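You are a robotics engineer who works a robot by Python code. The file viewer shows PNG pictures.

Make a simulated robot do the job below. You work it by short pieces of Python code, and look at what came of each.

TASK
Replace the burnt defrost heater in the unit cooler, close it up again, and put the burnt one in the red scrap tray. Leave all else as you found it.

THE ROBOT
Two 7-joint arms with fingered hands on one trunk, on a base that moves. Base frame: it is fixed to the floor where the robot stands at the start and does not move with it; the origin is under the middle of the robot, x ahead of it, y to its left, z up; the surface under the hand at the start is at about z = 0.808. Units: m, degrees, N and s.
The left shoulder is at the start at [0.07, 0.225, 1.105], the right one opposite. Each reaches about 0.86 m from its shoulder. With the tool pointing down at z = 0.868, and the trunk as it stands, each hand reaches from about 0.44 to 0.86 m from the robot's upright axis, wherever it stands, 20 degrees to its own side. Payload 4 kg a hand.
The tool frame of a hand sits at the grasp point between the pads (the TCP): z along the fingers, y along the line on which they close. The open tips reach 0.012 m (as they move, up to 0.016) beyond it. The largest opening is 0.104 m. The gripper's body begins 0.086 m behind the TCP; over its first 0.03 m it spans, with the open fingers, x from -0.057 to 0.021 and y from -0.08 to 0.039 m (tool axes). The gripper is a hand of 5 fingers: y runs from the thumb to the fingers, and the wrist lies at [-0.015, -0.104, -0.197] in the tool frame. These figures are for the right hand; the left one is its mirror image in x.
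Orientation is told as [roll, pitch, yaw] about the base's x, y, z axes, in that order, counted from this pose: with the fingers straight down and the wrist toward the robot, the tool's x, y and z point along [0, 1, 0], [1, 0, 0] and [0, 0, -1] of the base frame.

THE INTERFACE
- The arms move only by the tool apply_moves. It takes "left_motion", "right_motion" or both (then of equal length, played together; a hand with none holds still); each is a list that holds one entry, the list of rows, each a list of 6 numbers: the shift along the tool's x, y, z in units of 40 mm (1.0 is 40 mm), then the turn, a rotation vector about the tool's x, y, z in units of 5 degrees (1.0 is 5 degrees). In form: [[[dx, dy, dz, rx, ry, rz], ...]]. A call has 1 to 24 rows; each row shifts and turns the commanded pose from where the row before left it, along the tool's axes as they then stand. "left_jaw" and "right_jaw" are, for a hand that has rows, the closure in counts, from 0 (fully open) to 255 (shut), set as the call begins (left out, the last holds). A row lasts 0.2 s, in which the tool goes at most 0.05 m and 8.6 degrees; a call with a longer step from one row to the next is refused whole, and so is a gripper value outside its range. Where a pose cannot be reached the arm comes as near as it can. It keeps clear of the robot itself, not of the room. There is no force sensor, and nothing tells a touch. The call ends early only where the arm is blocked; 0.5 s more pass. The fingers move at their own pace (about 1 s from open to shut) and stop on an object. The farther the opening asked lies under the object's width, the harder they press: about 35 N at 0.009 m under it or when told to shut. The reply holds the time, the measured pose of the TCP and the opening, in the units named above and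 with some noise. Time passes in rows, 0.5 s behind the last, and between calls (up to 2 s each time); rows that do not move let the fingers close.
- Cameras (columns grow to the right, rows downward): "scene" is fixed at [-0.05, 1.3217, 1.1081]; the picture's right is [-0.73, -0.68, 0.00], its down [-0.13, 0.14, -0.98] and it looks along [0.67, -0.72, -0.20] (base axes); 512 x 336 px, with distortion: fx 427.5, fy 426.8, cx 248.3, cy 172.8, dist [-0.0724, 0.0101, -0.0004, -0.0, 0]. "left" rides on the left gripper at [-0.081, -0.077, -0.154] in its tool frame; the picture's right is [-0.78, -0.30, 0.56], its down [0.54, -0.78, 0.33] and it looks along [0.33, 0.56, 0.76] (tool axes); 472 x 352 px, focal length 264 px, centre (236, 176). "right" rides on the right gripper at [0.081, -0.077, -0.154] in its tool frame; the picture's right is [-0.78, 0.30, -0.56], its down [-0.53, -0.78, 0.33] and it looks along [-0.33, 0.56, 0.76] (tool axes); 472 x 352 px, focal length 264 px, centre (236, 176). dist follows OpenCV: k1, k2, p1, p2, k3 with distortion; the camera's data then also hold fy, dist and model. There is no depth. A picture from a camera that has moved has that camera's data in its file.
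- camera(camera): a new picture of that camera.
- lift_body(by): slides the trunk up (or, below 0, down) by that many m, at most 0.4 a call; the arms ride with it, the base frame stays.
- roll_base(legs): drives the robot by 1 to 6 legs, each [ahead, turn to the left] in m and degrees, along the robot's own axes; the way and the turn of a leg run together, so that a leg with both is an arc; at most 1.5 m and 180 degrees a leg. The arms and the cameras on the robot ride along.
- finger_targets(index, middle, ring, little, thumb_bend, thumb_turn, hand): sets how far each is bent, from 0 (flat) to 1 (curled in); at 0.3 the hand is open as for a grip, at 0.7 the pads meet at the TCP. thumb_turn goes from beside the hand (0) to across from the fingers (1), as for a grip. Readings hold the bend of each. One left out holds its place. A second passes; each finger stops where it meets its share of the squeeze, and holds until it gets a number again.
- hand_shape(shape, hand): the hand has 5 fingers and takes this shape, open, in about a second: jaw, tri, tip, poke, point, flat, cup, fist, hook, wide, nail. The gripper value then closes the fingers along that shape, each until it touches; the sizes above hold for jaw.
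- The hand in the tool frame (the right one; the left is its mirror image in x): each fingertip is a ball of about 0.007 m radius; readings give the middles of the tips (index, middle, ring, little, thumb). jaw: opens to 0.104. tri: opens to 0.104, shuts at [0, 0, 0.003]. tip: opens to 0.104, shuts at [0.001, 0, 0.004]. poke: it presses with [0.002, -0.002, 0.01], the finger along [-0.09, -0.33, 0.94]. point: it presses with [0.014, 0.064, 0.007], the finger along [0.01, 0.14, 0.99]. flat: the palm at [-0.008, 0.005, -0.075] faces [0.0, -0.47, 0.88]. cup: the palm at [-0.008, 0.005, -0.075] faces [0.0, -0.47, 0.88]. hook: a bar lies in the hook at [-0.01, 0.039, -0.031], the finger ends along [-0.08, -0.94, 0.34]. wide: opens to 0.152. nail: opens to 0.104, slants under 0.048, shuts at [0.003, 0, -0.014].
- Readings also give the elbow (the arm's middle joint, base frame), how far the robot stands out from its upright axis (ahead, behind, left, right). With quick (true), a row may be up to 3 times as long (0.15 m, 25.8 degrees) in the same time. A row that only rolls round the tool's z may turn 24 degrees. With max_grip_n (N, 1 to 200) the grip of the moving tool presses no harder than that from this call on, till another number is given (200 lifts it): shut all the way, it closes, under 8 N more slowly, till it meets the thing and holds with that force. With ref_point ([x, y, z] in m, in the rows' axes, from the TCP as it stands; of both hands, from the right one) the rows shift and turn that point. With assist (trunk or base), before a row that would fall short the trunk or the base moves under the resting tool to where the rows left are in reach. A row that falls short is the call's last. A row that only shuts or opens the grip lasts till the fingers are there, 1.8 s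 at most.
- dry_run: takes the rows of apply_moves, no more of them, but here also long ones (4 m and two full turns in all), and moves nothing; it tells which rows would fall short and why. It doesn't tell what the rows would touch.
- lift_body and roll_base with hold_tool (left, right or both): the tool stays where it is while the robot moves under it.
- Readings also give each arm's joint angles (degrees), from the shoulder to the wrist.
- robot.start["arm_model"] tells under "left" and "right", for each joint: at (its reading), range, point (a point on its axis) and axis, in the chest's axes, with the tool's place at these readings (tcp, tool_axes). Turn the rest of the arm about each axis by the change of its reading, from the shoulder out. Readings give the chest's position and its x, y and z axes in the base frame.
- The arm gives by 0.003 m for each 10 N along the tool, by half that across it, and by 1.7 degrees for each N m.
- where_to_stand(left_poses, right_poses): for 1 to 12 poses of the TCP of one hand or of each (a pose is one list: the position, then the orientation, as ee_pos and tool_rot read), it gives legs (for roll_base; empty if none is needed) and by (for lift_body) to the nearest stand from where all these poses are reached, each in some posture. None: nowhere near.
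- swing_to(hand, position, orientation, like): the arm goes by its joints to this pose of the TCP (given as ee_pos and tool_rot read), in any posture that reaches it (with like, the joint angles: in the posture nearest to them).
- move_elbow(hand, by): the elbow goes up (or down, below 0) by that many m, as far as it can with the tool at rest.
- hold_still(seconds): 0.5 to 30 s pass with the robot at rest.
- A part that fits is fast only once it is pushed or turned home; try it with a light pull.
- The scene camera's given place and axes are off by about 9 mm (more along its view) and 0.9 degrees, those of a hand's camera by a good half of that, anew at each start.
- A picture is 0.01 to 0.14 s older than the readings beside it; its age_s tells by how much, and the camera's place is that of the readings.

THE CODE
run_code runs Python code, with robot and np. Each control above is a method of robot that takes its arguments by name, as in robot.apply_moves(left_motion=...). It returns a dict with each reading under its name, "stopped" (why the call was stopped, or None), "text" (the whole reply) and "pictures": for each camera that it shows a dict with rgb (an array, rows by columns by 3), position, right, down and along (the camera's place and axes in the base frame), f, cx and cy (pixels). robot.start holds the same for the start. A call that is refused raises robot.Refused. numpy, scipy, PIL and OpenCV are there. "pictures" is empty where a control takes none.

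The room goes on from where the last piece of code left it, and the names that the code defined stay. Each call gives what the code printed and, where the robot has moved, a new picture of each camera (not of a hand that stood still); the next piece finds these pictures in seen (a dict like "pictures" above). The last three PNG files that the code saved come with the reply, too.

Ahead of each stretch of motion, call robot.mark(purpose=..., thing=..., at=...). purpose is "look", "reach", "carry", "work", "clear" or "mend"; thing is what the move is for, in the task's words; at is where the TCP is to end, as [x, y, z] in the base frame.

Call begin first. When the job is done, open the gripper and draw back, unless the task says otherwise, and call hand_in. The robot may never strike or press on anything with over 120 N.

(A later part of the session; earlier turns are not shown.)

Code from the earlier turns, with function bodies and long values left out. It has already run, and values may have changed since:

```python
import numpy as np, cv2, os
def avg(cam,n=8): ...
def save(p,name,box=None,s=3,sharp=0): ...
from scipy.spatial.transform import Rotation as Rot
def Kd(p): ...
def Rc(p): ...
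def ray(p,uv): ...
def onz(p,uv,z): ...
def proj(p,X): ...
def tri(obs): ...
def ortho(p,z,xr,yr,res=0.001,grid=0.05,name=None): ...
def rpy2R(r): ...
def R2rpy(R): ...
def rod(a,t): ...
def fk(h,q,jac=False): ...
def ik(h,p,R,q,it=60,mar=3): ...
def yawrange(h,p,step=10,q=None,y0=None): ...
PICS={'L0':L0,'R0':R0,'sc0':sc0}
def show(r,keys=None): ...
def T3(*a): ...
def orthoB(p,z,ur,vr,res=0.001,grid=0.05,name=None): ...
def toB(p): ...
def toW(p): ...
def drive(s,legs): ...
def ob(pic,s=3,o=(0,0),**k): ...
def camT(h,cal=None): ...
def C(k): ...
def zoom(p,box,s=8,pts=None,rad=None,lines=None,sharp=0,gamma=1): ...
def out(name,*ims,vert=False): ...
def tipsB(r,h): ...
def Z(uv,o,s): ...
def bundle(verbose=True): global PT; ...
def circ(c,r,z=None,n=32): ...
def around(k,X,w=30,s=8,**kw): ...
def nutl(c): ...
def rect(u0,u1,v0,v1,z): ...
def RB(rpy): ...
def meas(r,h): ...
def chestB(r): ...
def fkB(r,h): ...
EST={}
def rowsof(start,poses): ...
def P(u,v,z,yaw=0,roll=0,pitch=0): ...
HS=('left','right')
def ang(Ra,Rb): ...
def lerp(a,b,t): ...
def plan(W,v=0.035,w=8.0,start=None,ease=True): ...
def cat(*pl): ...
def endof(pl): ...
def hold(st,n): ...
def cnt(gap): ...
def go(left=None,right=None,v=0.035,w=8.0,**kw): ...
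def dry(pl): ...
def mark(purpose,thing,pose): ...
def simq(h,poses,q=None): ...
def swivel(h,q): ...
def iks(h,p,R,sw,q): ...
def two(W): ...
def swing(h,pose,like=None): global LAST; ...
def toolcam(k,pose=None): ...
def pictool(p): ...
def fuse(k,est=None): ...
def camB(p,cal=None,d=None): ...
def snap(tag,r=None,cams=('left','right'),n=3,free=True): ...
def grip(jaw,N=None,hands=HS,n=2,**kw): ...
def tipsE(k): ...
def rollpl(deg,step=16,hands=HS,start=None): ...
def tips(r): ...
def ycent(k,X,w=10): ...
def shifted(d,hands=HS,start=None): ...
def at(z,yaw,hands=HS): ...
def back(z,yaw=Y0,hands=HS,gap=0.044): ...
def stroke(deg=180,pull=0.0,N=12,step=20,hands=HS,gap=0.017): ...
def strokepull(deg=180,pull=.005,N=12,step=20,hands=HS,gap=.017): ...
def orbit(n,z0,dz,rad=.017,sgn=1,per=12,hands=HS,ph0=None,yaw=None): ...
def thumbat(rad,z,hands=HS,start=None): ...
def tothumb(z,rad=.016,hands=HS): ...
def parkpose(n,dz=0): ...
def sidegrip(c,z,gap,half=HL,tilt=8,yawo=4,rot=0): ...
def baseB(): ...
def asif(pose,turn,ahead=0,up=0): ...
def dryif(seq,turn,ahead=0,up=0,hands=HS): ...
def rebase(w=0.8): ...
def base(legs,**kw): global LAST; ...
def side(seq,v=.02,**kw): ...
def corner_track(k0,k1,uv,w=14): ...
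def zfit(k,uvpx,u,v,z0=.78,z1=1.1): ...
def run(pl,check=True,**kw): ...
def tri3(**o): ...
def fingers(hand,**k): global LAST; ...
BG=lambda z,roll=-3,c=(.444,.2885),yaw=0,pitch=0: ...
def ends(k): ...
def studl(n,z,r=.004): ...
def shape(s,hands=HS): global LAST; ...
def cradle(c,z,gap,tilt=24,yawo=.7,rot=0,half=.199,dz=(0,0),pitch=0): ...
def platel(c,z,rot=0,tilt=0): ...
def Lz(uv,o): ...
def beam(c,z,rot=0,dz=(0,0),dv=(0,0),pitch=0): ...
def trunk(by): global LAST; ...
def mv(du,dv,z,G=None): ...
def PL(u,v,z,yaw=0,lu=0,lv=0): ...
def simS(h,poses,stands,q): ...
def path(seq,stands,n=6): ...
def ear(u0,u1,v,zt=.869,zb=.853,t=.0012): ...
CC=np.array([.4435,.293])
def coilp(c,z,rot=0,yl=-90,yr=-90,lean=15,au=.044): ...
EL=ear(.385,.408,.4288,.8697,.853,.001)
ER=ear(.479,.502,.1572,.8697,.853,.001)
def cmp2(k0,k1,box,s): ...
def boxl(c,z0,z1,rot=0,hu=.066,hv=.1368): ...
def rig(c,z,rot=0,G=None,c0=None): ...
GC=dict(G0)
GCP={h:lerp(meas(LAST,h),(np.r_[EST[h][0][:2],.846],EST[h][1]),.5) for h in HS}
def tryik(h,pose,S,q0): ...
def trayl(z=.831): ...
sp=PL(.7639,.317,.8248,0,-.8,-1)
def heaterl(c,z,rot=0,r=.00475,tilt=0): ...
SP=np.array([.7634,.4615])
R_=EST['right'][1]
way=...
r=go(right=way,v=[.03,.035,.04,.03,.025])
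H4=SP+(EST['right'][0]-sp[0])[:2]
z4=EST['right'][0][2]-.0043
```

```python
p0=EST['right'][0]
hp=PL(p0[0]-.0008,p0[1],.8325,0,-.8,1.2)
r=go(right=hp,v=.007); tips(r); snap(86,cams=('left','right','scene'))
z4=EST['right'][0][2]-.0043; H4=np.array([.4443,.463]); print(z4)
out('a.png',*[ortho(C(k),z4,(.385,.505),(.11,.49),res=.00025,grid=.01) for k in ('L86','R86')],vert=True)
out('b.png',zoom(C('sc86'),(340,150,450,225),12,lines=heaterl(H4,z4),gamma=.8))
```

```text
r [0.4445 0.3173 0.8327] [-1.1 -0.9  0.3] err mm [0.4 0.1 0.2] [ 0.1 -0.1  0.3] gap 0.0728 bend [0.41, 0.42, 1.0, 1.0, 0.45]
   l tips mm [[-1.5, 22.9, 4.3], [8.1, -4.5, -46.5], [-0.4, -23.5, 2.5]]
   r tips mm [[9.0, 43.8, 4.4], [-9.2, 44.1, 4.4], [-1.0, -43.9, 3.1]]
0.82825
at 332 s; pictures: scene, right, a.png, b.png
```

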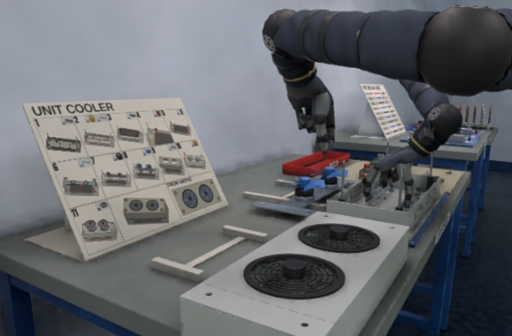

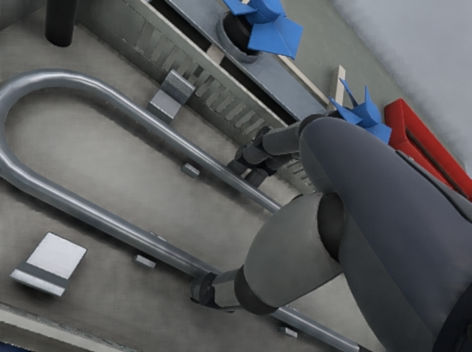

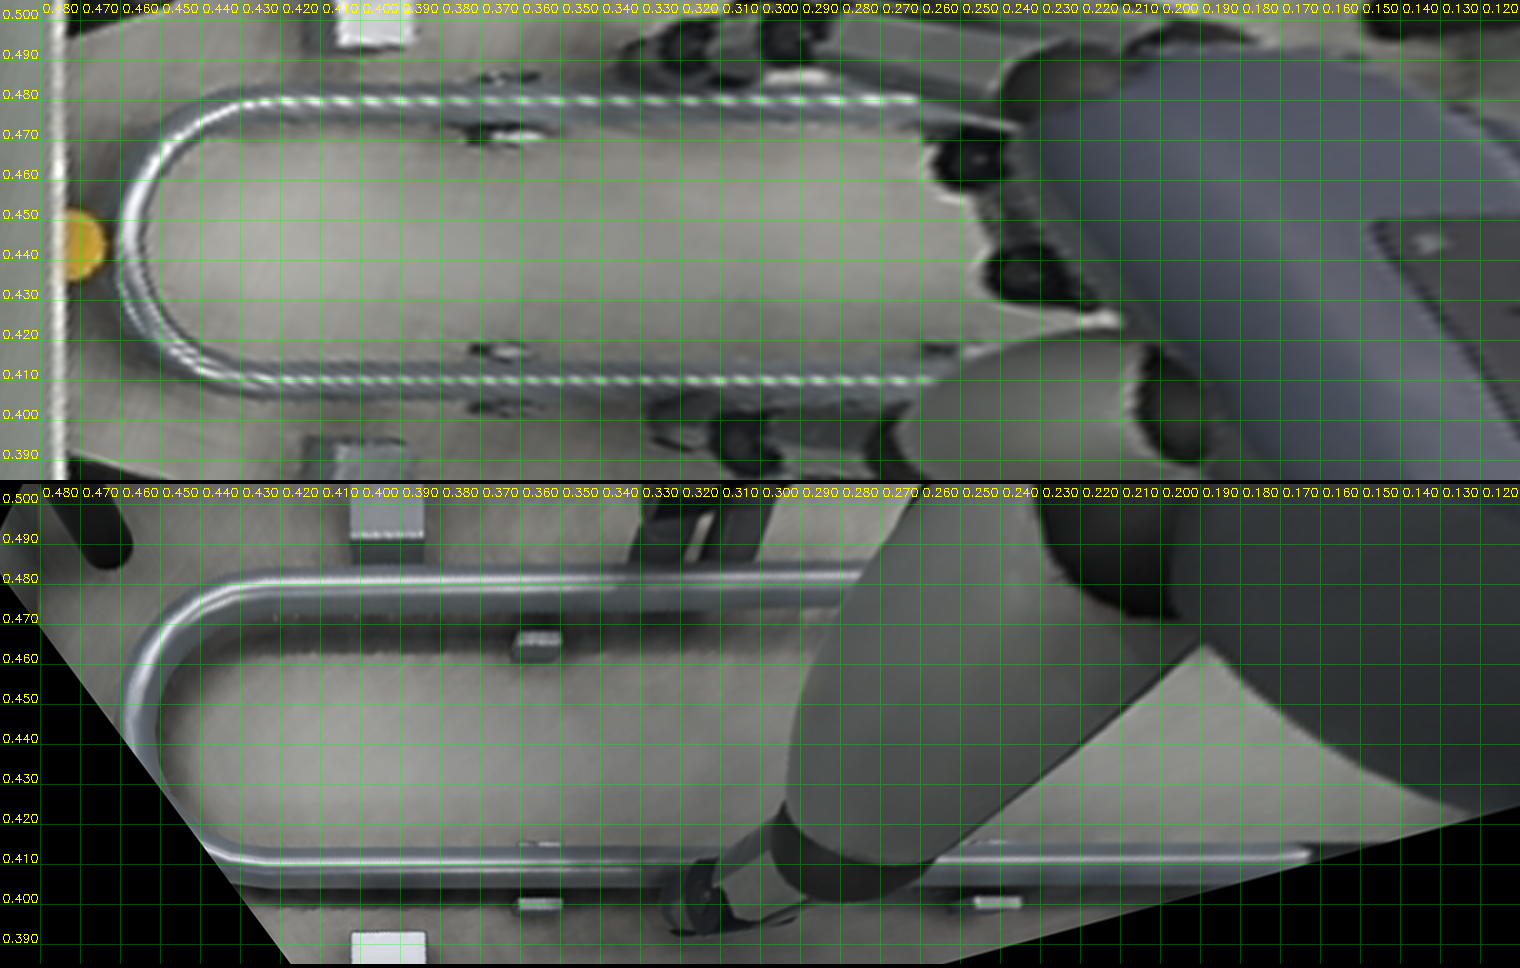

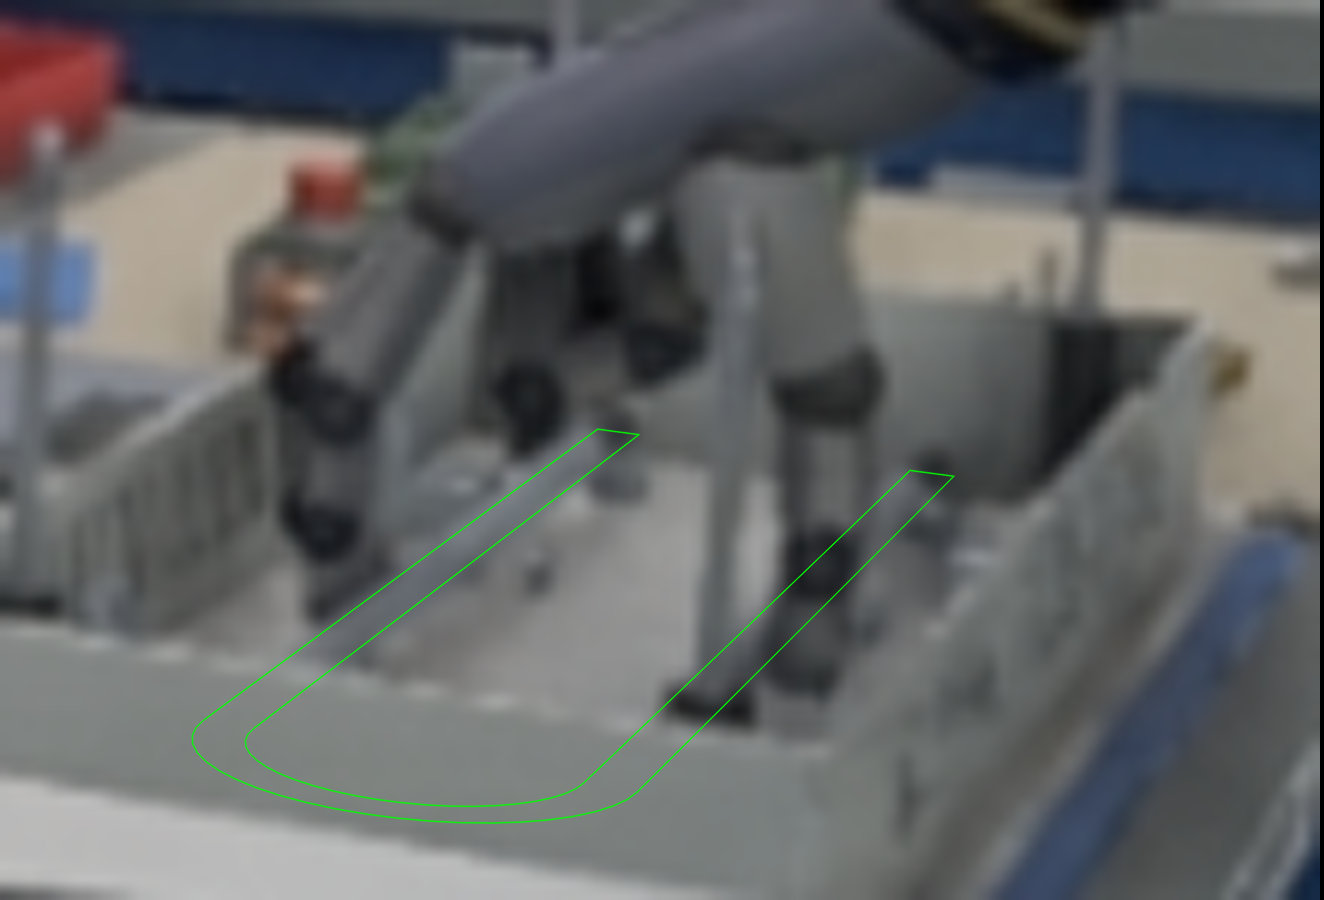

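```python
p0=EST['right'][0]
hp=PL(p0[0],p0[1]+.0015,.8233,0,-.8,.8)
r=go(right=[(np.r_[hp[0][:2],.8305],hp[1]),hp],v=.003,free=False); tips(r); snap(87,cams=('left','right','scene'),free=False)
z4=.819
out('a.png',*[ortho(C(k),z4,(.385,.505),(.11,.49),res=.00025,grid=.01) for k in ('L87','R87')],vert=True)
out('b.png',zoom(C('sc87'),(340,150,450,225),12,lines=heaterl(H4,z4),gamma=.8))
```

```text
r [0.4439 0.3175 0.8237] [-1.  -1.   0.4] err mm [-0.3 -1.2  0.4] [-0.2 -0.2  0.4] gap 0.0729 bend [0.41, 0.42, 1.0, 1.0, 0.45]
   l tips mm [[-1.5, 22.9, 4.3], [8.1, -4.5, -46.5], [-0.4, -23.5, 2.5]]
   r tips mm [[9.0, 43.8, 4.4], [-9.2, 44.1, 4.4], [-1.0, -43.9, 3.1]]
at 334 s; pictures: scene, right, a.png, b.png
```

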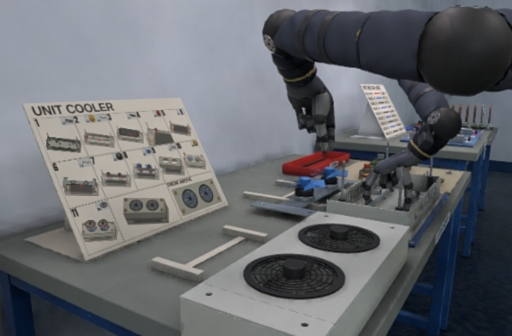

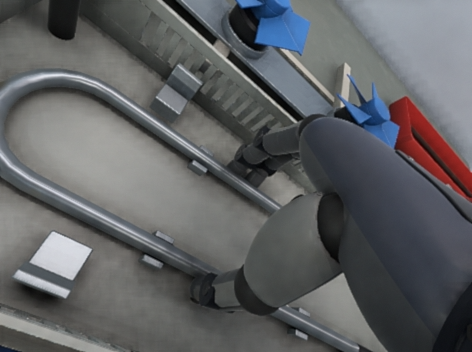

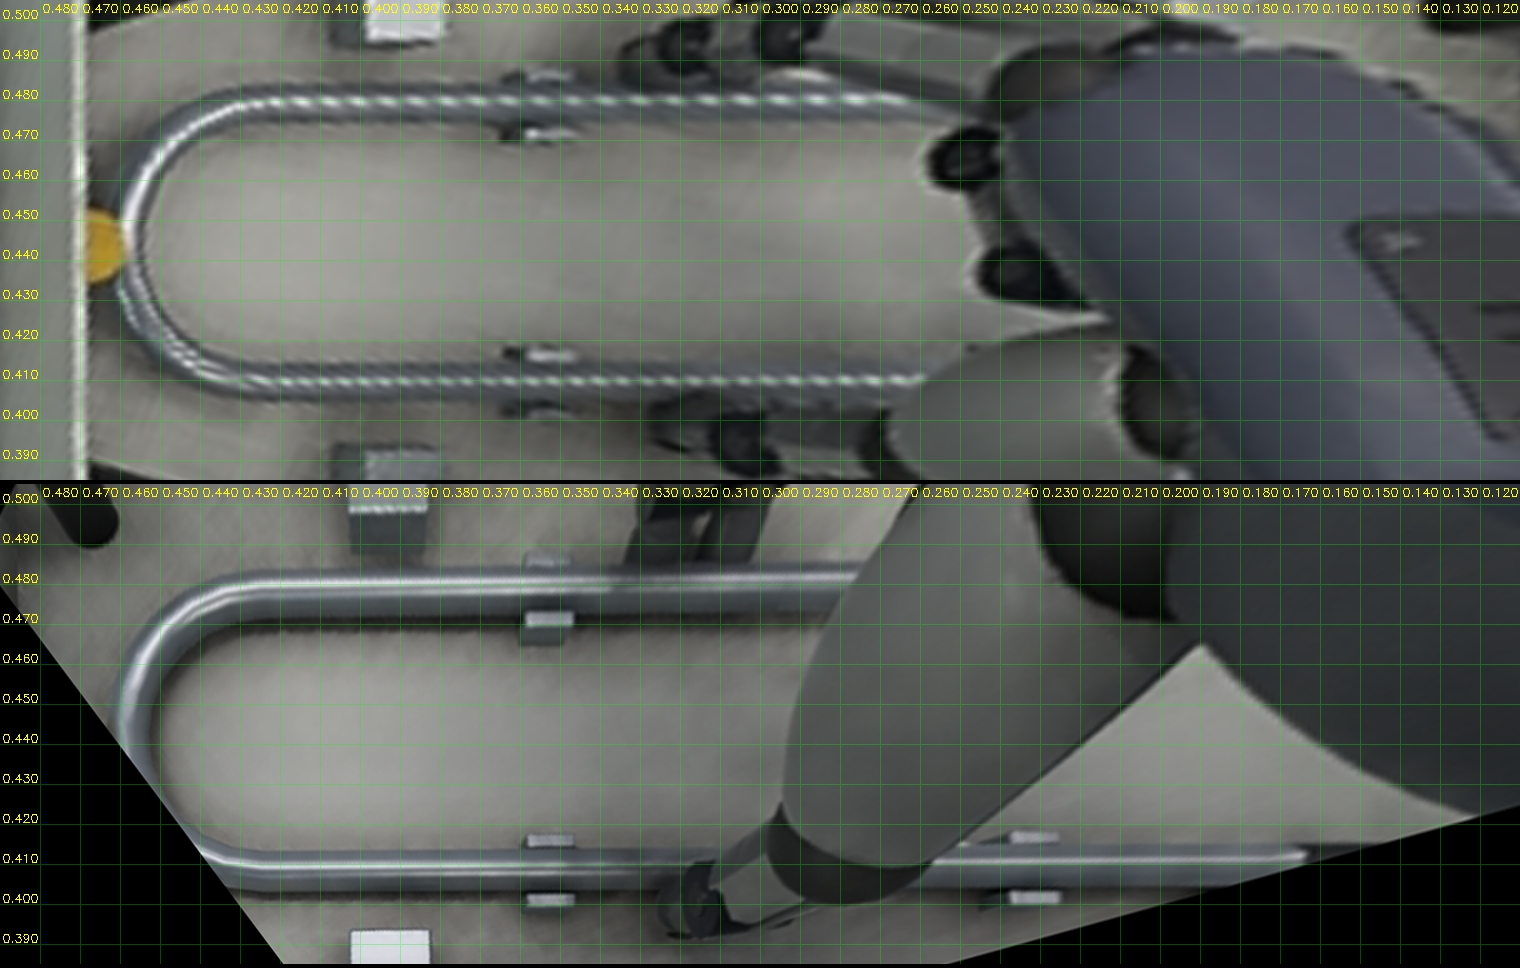

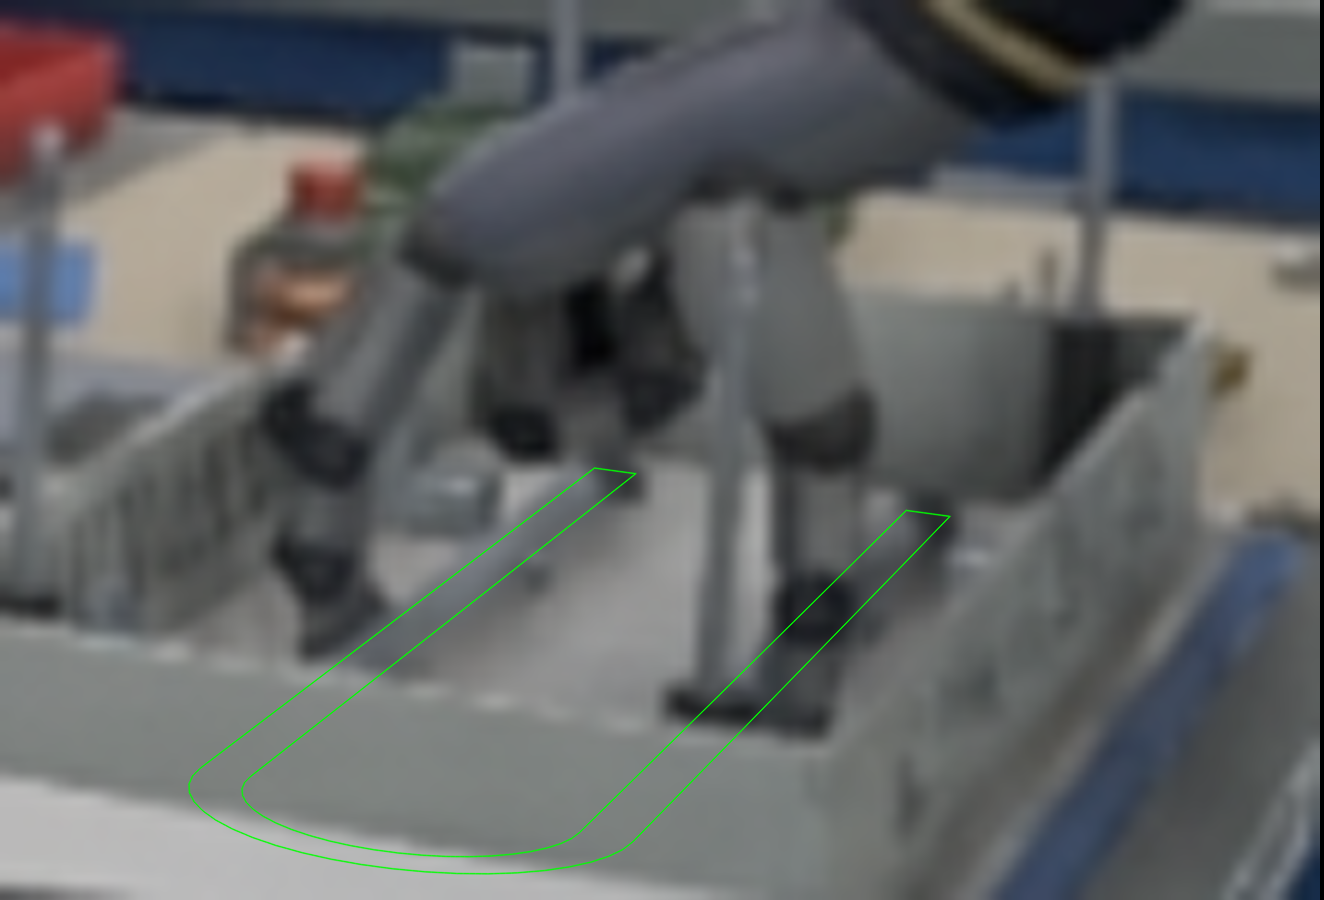

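```python
mark('clear','spare defrost heater',np.array([.444,.305,.975]))
r=grip(cnt(.092),hands=('right',),n=3); tips(r)
p0,R_=EST['right']
r=go(right=[(p0+[0,0,.03],R_),PL(.444,.305,.975,0,0,6)],v=[.015,.035]); snap(88,cams=('left','right','scene'))
out('a.png',*[ortho(C(k),.8172,(.385,.505),(.11,.49),res=.00025,grid=.01) for k in ('L72','L88','R88')],vert=True)
out('b.png',zoom(C('sc72'),(350,165,440,220),10,gamma=.7),zoom(C('sc88'),(350,165,440,220),10,gamma=.7))
```

```text
r [0.445  0.3182 0.8228] [-1.1 -0.9  0.3] err mm [ 0.8 -0.5 -0.5] [-0.3 -0.1  0.3] gap 0.0921 bend [0.34, 0.35, 0.95, 0.96, 0.35]
   l tips mm [[-1.5, 22.9, 4.3], [8.1, -4.5, -46.5], [-0.4, -23.5, 2.5]]
   r tips mm [[7.7, 53.0, 3.9], [-8.4, 53.8, 4.0], [-0.1, -52.9, 2.7]]
r [0.4431 0.3041 0.9752] [-6.   0.   0.1] err mm [-0.9 -0.9  0.2] [-0.  -0.   0.1] gap 0.092 bend [0.34, 0.35, 0.95, 0.96, 0.35]
at 337 s; pictures: scene, right, a.png, b.png
```

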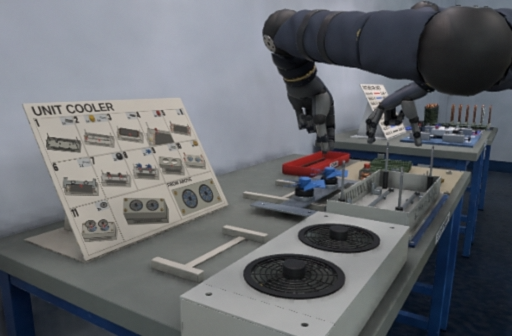

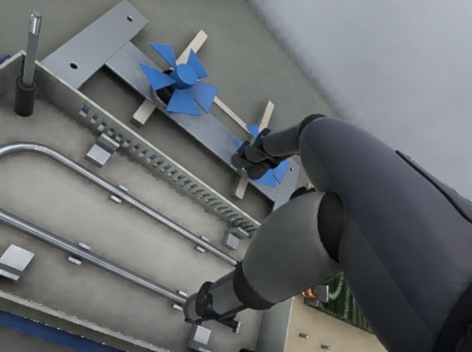

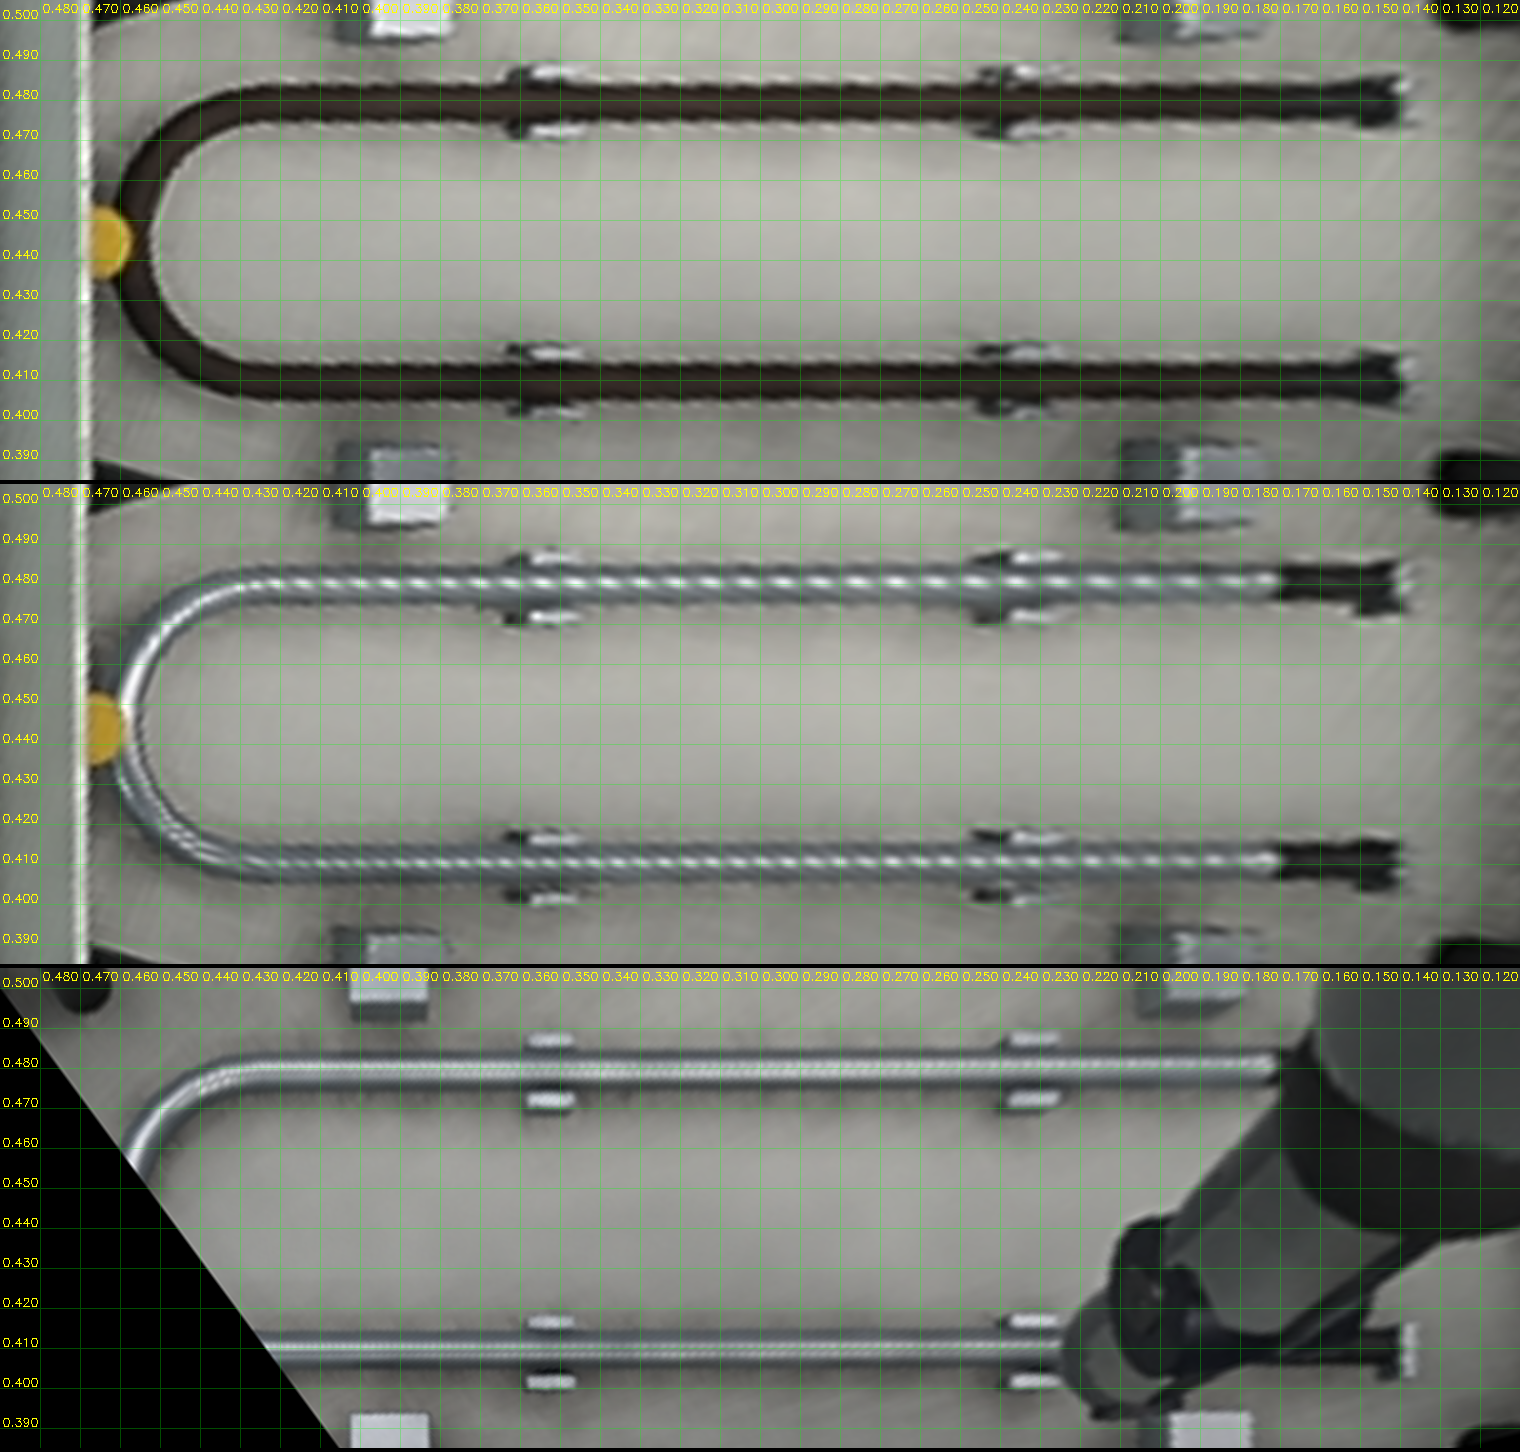

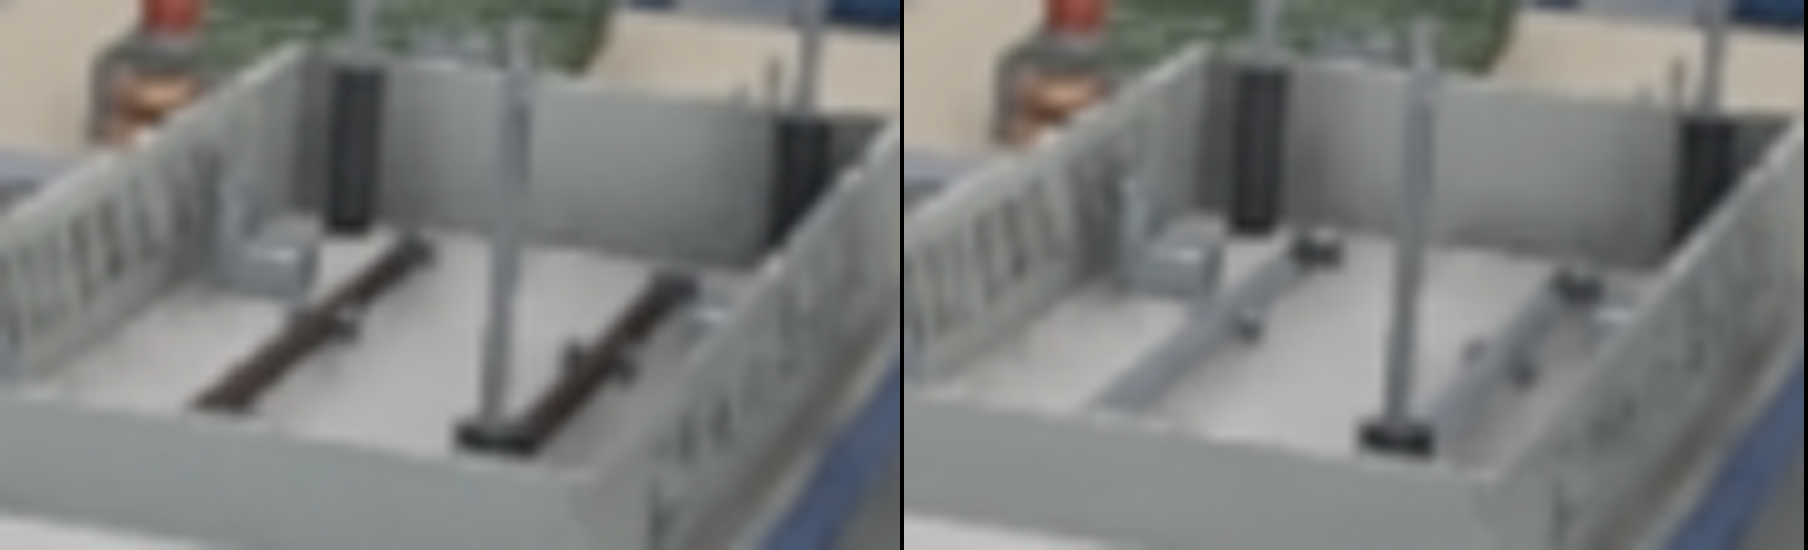

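```python
mark('reach','coil',GCP['left'])
shape('tip',('right',))
r=base([[0,-13]])
hi={h:(np.r_[GCP[h][0][:2],.985],GCP[h][1]) for h in HS}; lo={h:(np.r_[GCP[h][0][:2],.886],GCP[h][1]) for h in HS}
pl=plan({'left':[lerp(EST['left'],hi['left'],.4),(hi['left'][0]+[0,.03,0],hi['left'][1]),(hi['left'][0]-[0,0,.03],hi['left'][1]),lo['left']],
         'right':[lerp(EST['right'],hi['right'],.55),(hi['right'][0]+[-.005,.02,0],hi['right'][1]),(hi['right'][0]-[0,0,.03],hi['right'][1]),lo['right']]},v=[.04,.04,.03,.025])
r=run(pl,jaw=cnt(.030)); show(r); tips(r); snap(89,cams=('left','right','scene'))
def coill(c,dz,rot):
    Rz=Rot.from_euler('z',rot,degrees=True).as_matrix()
    return [(np.array(l,float)-np.r_[CC,0])@Rz.T+np.r_[c,dz] for l in EL+ER]
CPa=(GCP['left'][0]+GCP['right'][0])[:2]/2; print(CPa)
ims=[]
for k,h in (('L89','left'),('R89','right')):
    T=tipsE(k)[[0,4]]; print(T)
    ims.append(around(k,GCP[h][0]+[0,0,.01],w=60,s=7,lines=coill(CPa,-.0195,4.2)+[circ([t[0],t[1],.8415],.007,n=16) for t in T],pts=T,gamma=.7))
out('a.png',*ims)
```

```text
right [0.32, 0.9, 0.95, 0.96, 0.34, 0.98] [[0.3, 58.2, 1.6], [-8.9, -3.5, -43.6], [-25.0, -7.0, -55.7], [-36.7, -8.2, -61.9], [-0.9, -58.9, 2.0]]
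l [0.5504 0.4697 0.9891] err [-0.7  0.3  1. ]
r [0.4343 0.2127 0.9749] err [-0.1 -1.4 -0.2]
base [0.0437 0.3013 1.1573] -5.05 None
l [0.5031 0.0061 0.8842] [-15.4   0.4 -86. ] err mm [-2.1 -0.6 -1.8] [0.3 0.3 0. ] gap 0.0315 bend [0.58, 0.93, 0.95, 0.96, 0.59]
r [ 0.6174 -0.2568  0.8861] [ 15.   -0.2 -85.3] err mm [ 1.  -0.2  0.1] [-0.2  0.1  0.5] gap 0.0266 bend [0.58, 0.93, 0.95, 0.96, 0.59]
stopped: None t 343.9
left [0.4929 0.1011 0.8842] [-15.4, 0.4, -75.1] gap 0.0315 bend [0.58, 0.93, 0.95, 0.96, 0.59, 1.0] q [78.4, -13.7, -88.2, 49.8, 105.6, -56.1, -21.3]
right [ 0.6548 -0.1354  0.8861] [15.0, -0.2, -74.4] gap 0.0266 bend [0.58, 0.93, 0.95, 0.96, 0.59, 1.0] q [100.3, 57.9, -121.3, 81.6, -123.5, 68.8, -57.9]
base [-0.0161, 0.3006, 6.0] chest [-0.0143, 0.3015, 1.1586]
   l tips mm [[-1.5, 22.9, 4.3], [8.1, -4.5, -46.5], [-0.4, -23.5, 2.5]]
   r tips mm [[0.6, 22.0, 5.0], [-8.5, -4.3, -46.9], [0.1, -22.8, 2.8]]
[ 0.5608 -0.1249]
[[ 0.5025 -0.0177  0.8808]
 [ 0.5008  0.0287  0.8825]]
[[ 0.6206 -0.2794  0.8815]
 [ 0.6161 -0.2348  0.8834]]
at 344 s; pictures: scene, right, left, a.png
```

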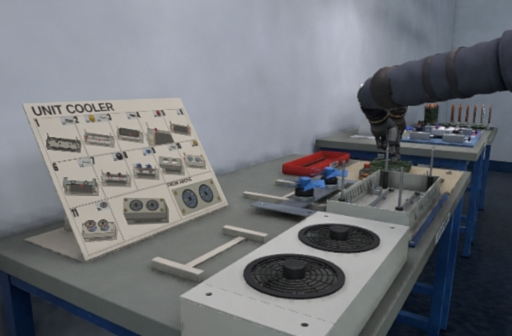

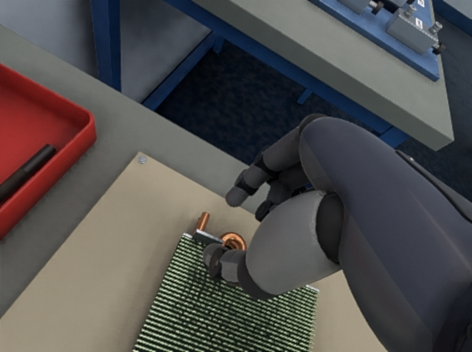

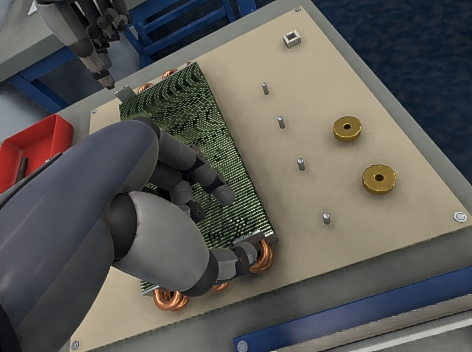

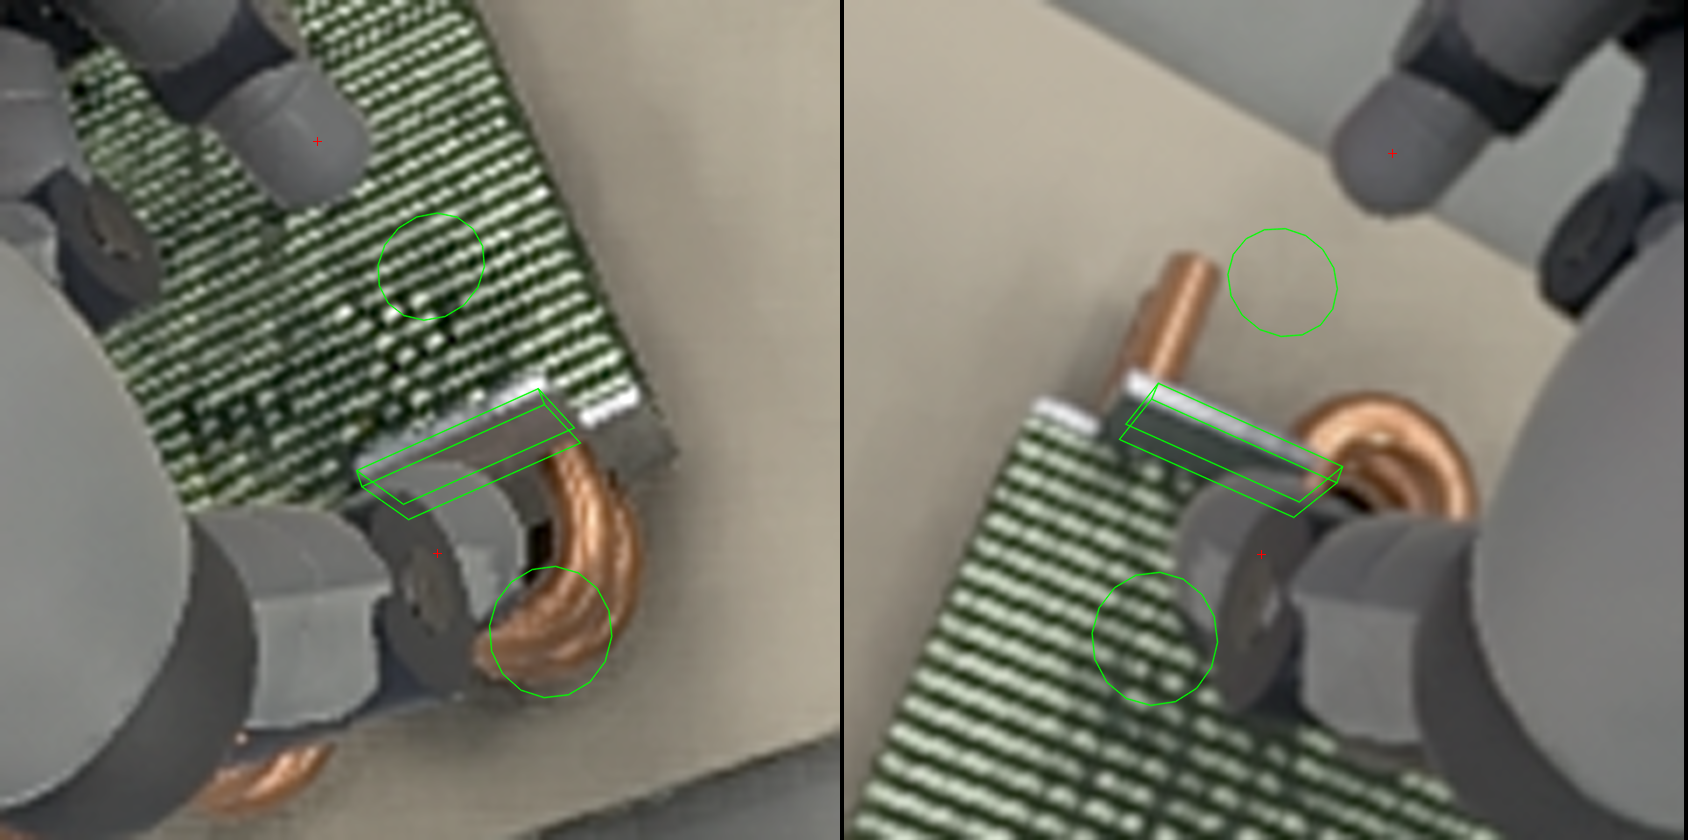

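```python
rebase(.4)
r=side([GCP],v=.014)
r=grip(255,N=200,n=3); tips(r); snap(90,free=False)
G0={h:EST[h] for h in HS}
mark('carry','coil',GC['left'])
r=trunk(.02); snap(91,free=False)
out('a.png',*[zoom(PICS[k],(120,160,300,330),3.4,gamma=.7) for k in ('L66','L90','L91')])
out('b.png',*[zoom(PICS[k],(150,160,330,330),3.4,gamma=.7) for k in ('R66','R90','R91')])
```

```text
l [0.5042 0.006  0.8457] [-14.9  -0.2 -85.9] err mm [-1.  -0.7 -0.2] [-0.2 -0.3  0.1] gap 0.0317 bend [0.58, 0.93, 0.95, 0.96, 0.59]
r [ 0.6163 -0.2547  0.8475] [ 15.1  -0.1 -85.9] err mm [-0.1  1.8  1. ] [-0.1 -0.  -0.1] gap 0.0267 bend [0.58, 0.93, 0.95, 0.96, 0.59]
l [0.5046 0.0057 0.8452] [-14.9  -0.2 -85.9] err mm [-0.4 -0.8 -0.6] [-0.2 -0.2  0.1] gap 0.0001 bend [0.7, 1.0, 1.0, 1.0, 0.7]
r [ 0.6164 -0.2565  0.8466] [ 15.1  -0.1 -86. ] err mm [ 0.  -0.4 -0.1] [-0.  -0.  -0.2] gap 0.0 bend [0.69, 1.0, 1.0, 1.0, 0.69]
   l tips mm [[-1.6, 3.1, 4.0], [7.8, -1.6, -59.5], [-0.2, -8.4, 4.0]]
   r tips mm [[2.1, 4.3, 4.2], [-8.9, -2.0, -59.3], [0.1, -7.2, 3.0]]
l [0.5075 0.0057 0.8651] err [ 2.6 -0.8 -0.7]
r [ 0.6174 -0.2578  0.8649] err [ 1.  -1.7 -1.8]
chest 1.1612 -> 1.1803 None
at 349 s; pictures: scene, right, left, a.png, b.png
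```

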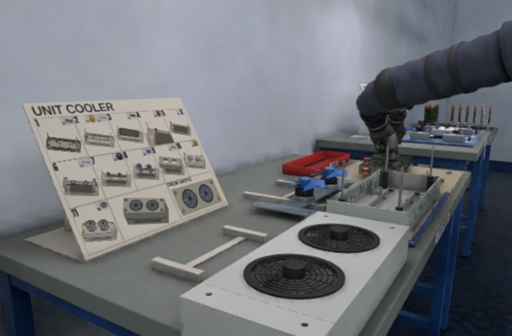

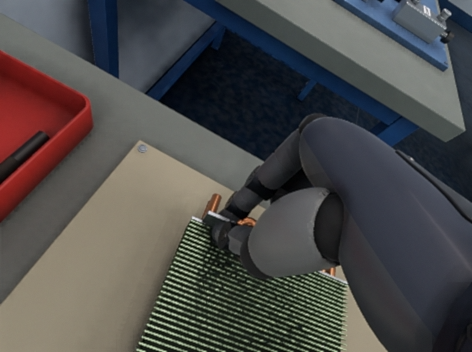

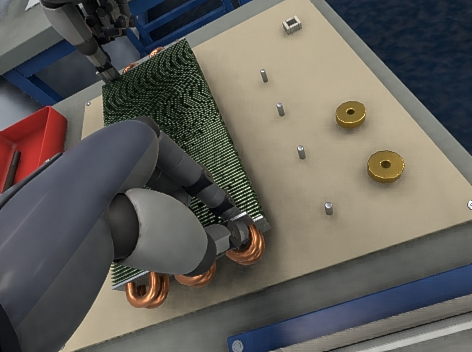

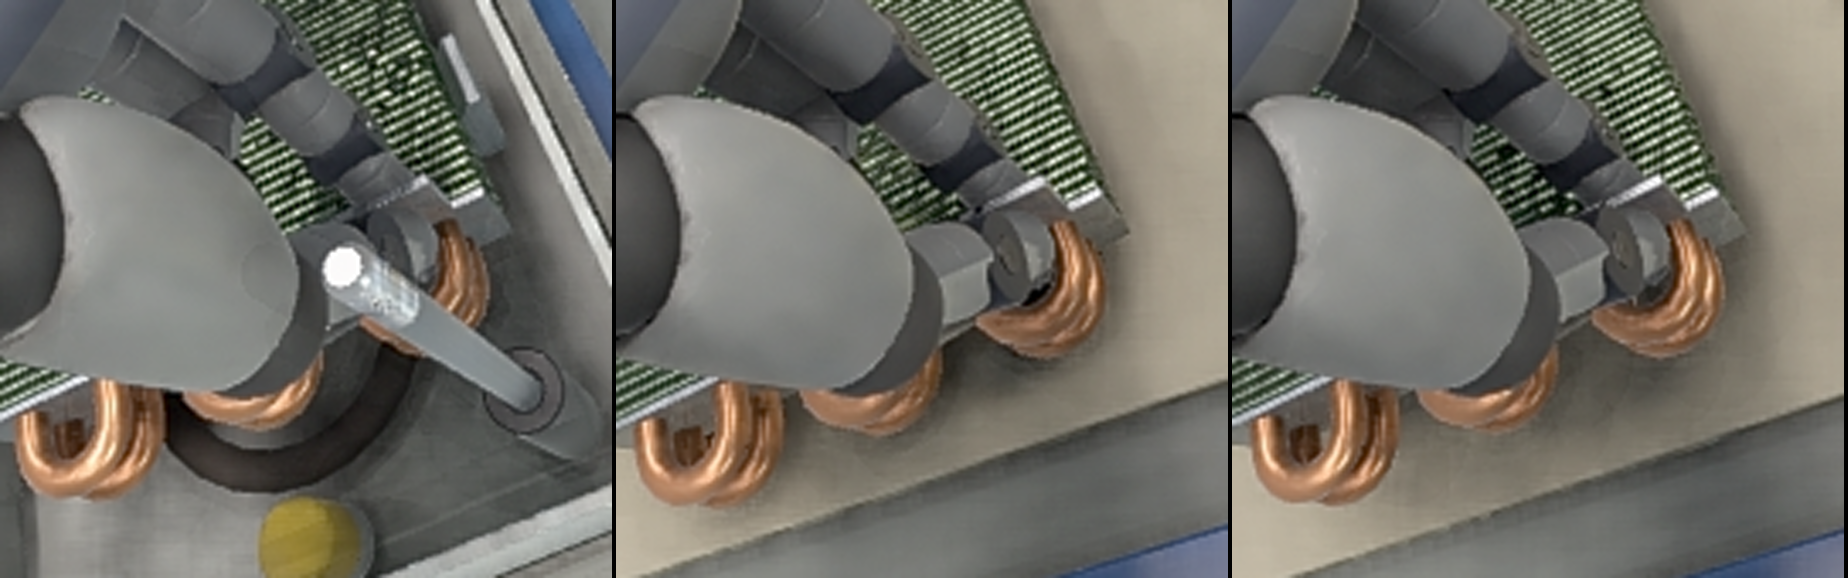

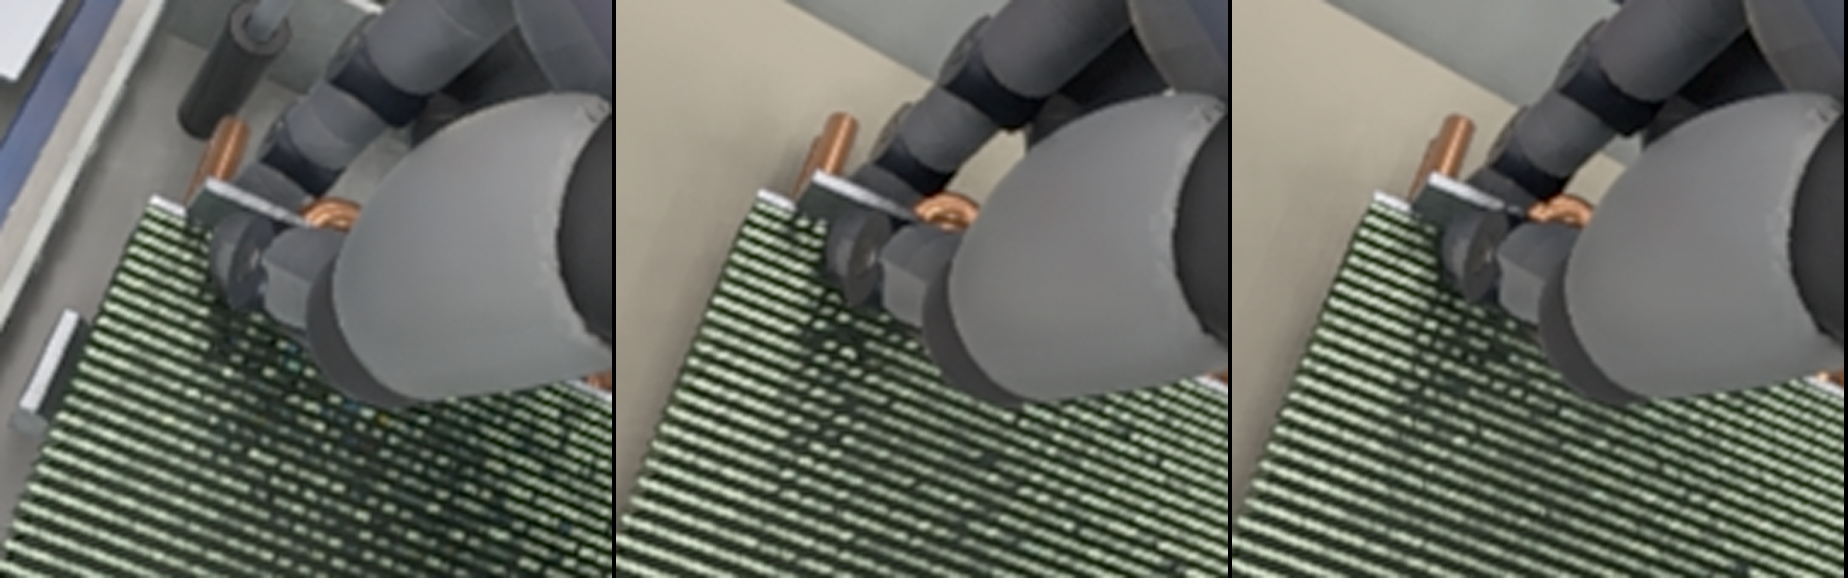

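```python
r=trunk(.134); rebase(.4)
G0={h:EST[h] for h in HS}; c0=(G0['left'][0]+G0['right'][0])[:2]/2; d=(G0['left'][0]-G0['right'][0]); dg=GC['left'][0]-GC['right'][0]
rot=np.degrees(np.arctan2(dg[1],dg[0])-np.arctan2(d[1],d[0])); cg=(GC['left'][0]+GC['right'][0])[:2]/2; print(c0,cg,rot,np.linalg.norm(d),np.linalg.norm(dg))
seq=[rig(cg+[.004,-.012],1.0,rot,G0,c0),rig(cg,.992,rot,G0,c0),rig(cg,.89,rot,G0,c0)]
r=side(seq,v=[.03,.015,.018],free=False); tips(r); show(r); rebase(.3); snap(92,cams=('left','right','scene'),free=False)
out('a.png',*[zoom(PICS[k],(120,150,320,340),4.5,gamma=.7) for k in ('L67','L92')])
out('b.png',*[zoom(PICS[k],(130,150,330,340),4.5,gamma=.7) for k in ('R67','R92')])
out('c.png',*cmp2('sc67','sc92',(320,130,460,230),6))
```

```text
l [0.5071 0.0055 0.9995] err [ 2.1 -1.  -0.3]
r [ 0.6166 -0.2566  0.9982] err [ 0.2 -0.5 -2.5]
chest 1.1803 -> 1.314 None
[ 0.5611 -0.1251] [0.4433 0.293 ] -4.4941117249367 0.28480476599789556 0.28614324692825793
l [0.4    0.4295 0.8893] [-14.8   0.2 -90.4] err mm [ 1.6  1.3 -0.7] [ 0.3 -0.2 -0. ] gap 0.0001 bend [0.7, 1.0, 1.0, 1.0, 0.7]
r [0.4889 0.1571 0.8897] [ 14.9   0.2 -90.4] err mm [ 0.7 -0.8 -0.3] [ 0.3  0.1 -0. ] gap 0.0 bend [0.7, 1.0, 1.0, 1.0, 0.7]
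   l tips mm [[-2.0, 3.6, 3.8], [7.8, -1.6, -59.5], [-0.4, -5.3, 1.7]]
   r tips mm [[1.5, 3.9, 4.0], [-8.9, -2.0, -59.3], [-0.4, -5.2, 2.2]]
stopped: None t 356.5
left [0.3116 0.4974 0.8893] [-14.8, 0.2, -79.5] gap 0.0001 bend [0.7, 1.0, 1.0, 1.0, 0.7, 1.0] q [60.3, 57.8, -97.6, 108.3, 104.2, -43.9, -47.9]
right [0.4504 0.2467 0.8897] [14.9, 0.2, -79.5] gap 0.0 bend [0.7, 1.0, 1.0, 1.0, 0.7, 1.0] q [78.6, 11.0, -120.6, 98.6, -119.7, 97.9, 8.1]
base [-0.0161, 0.3006, 6.0] chest [-0.0134, 0.3042, 1.3125]
at 357 s; pictures: scene, right, left, a.png, b.png, c.png
```

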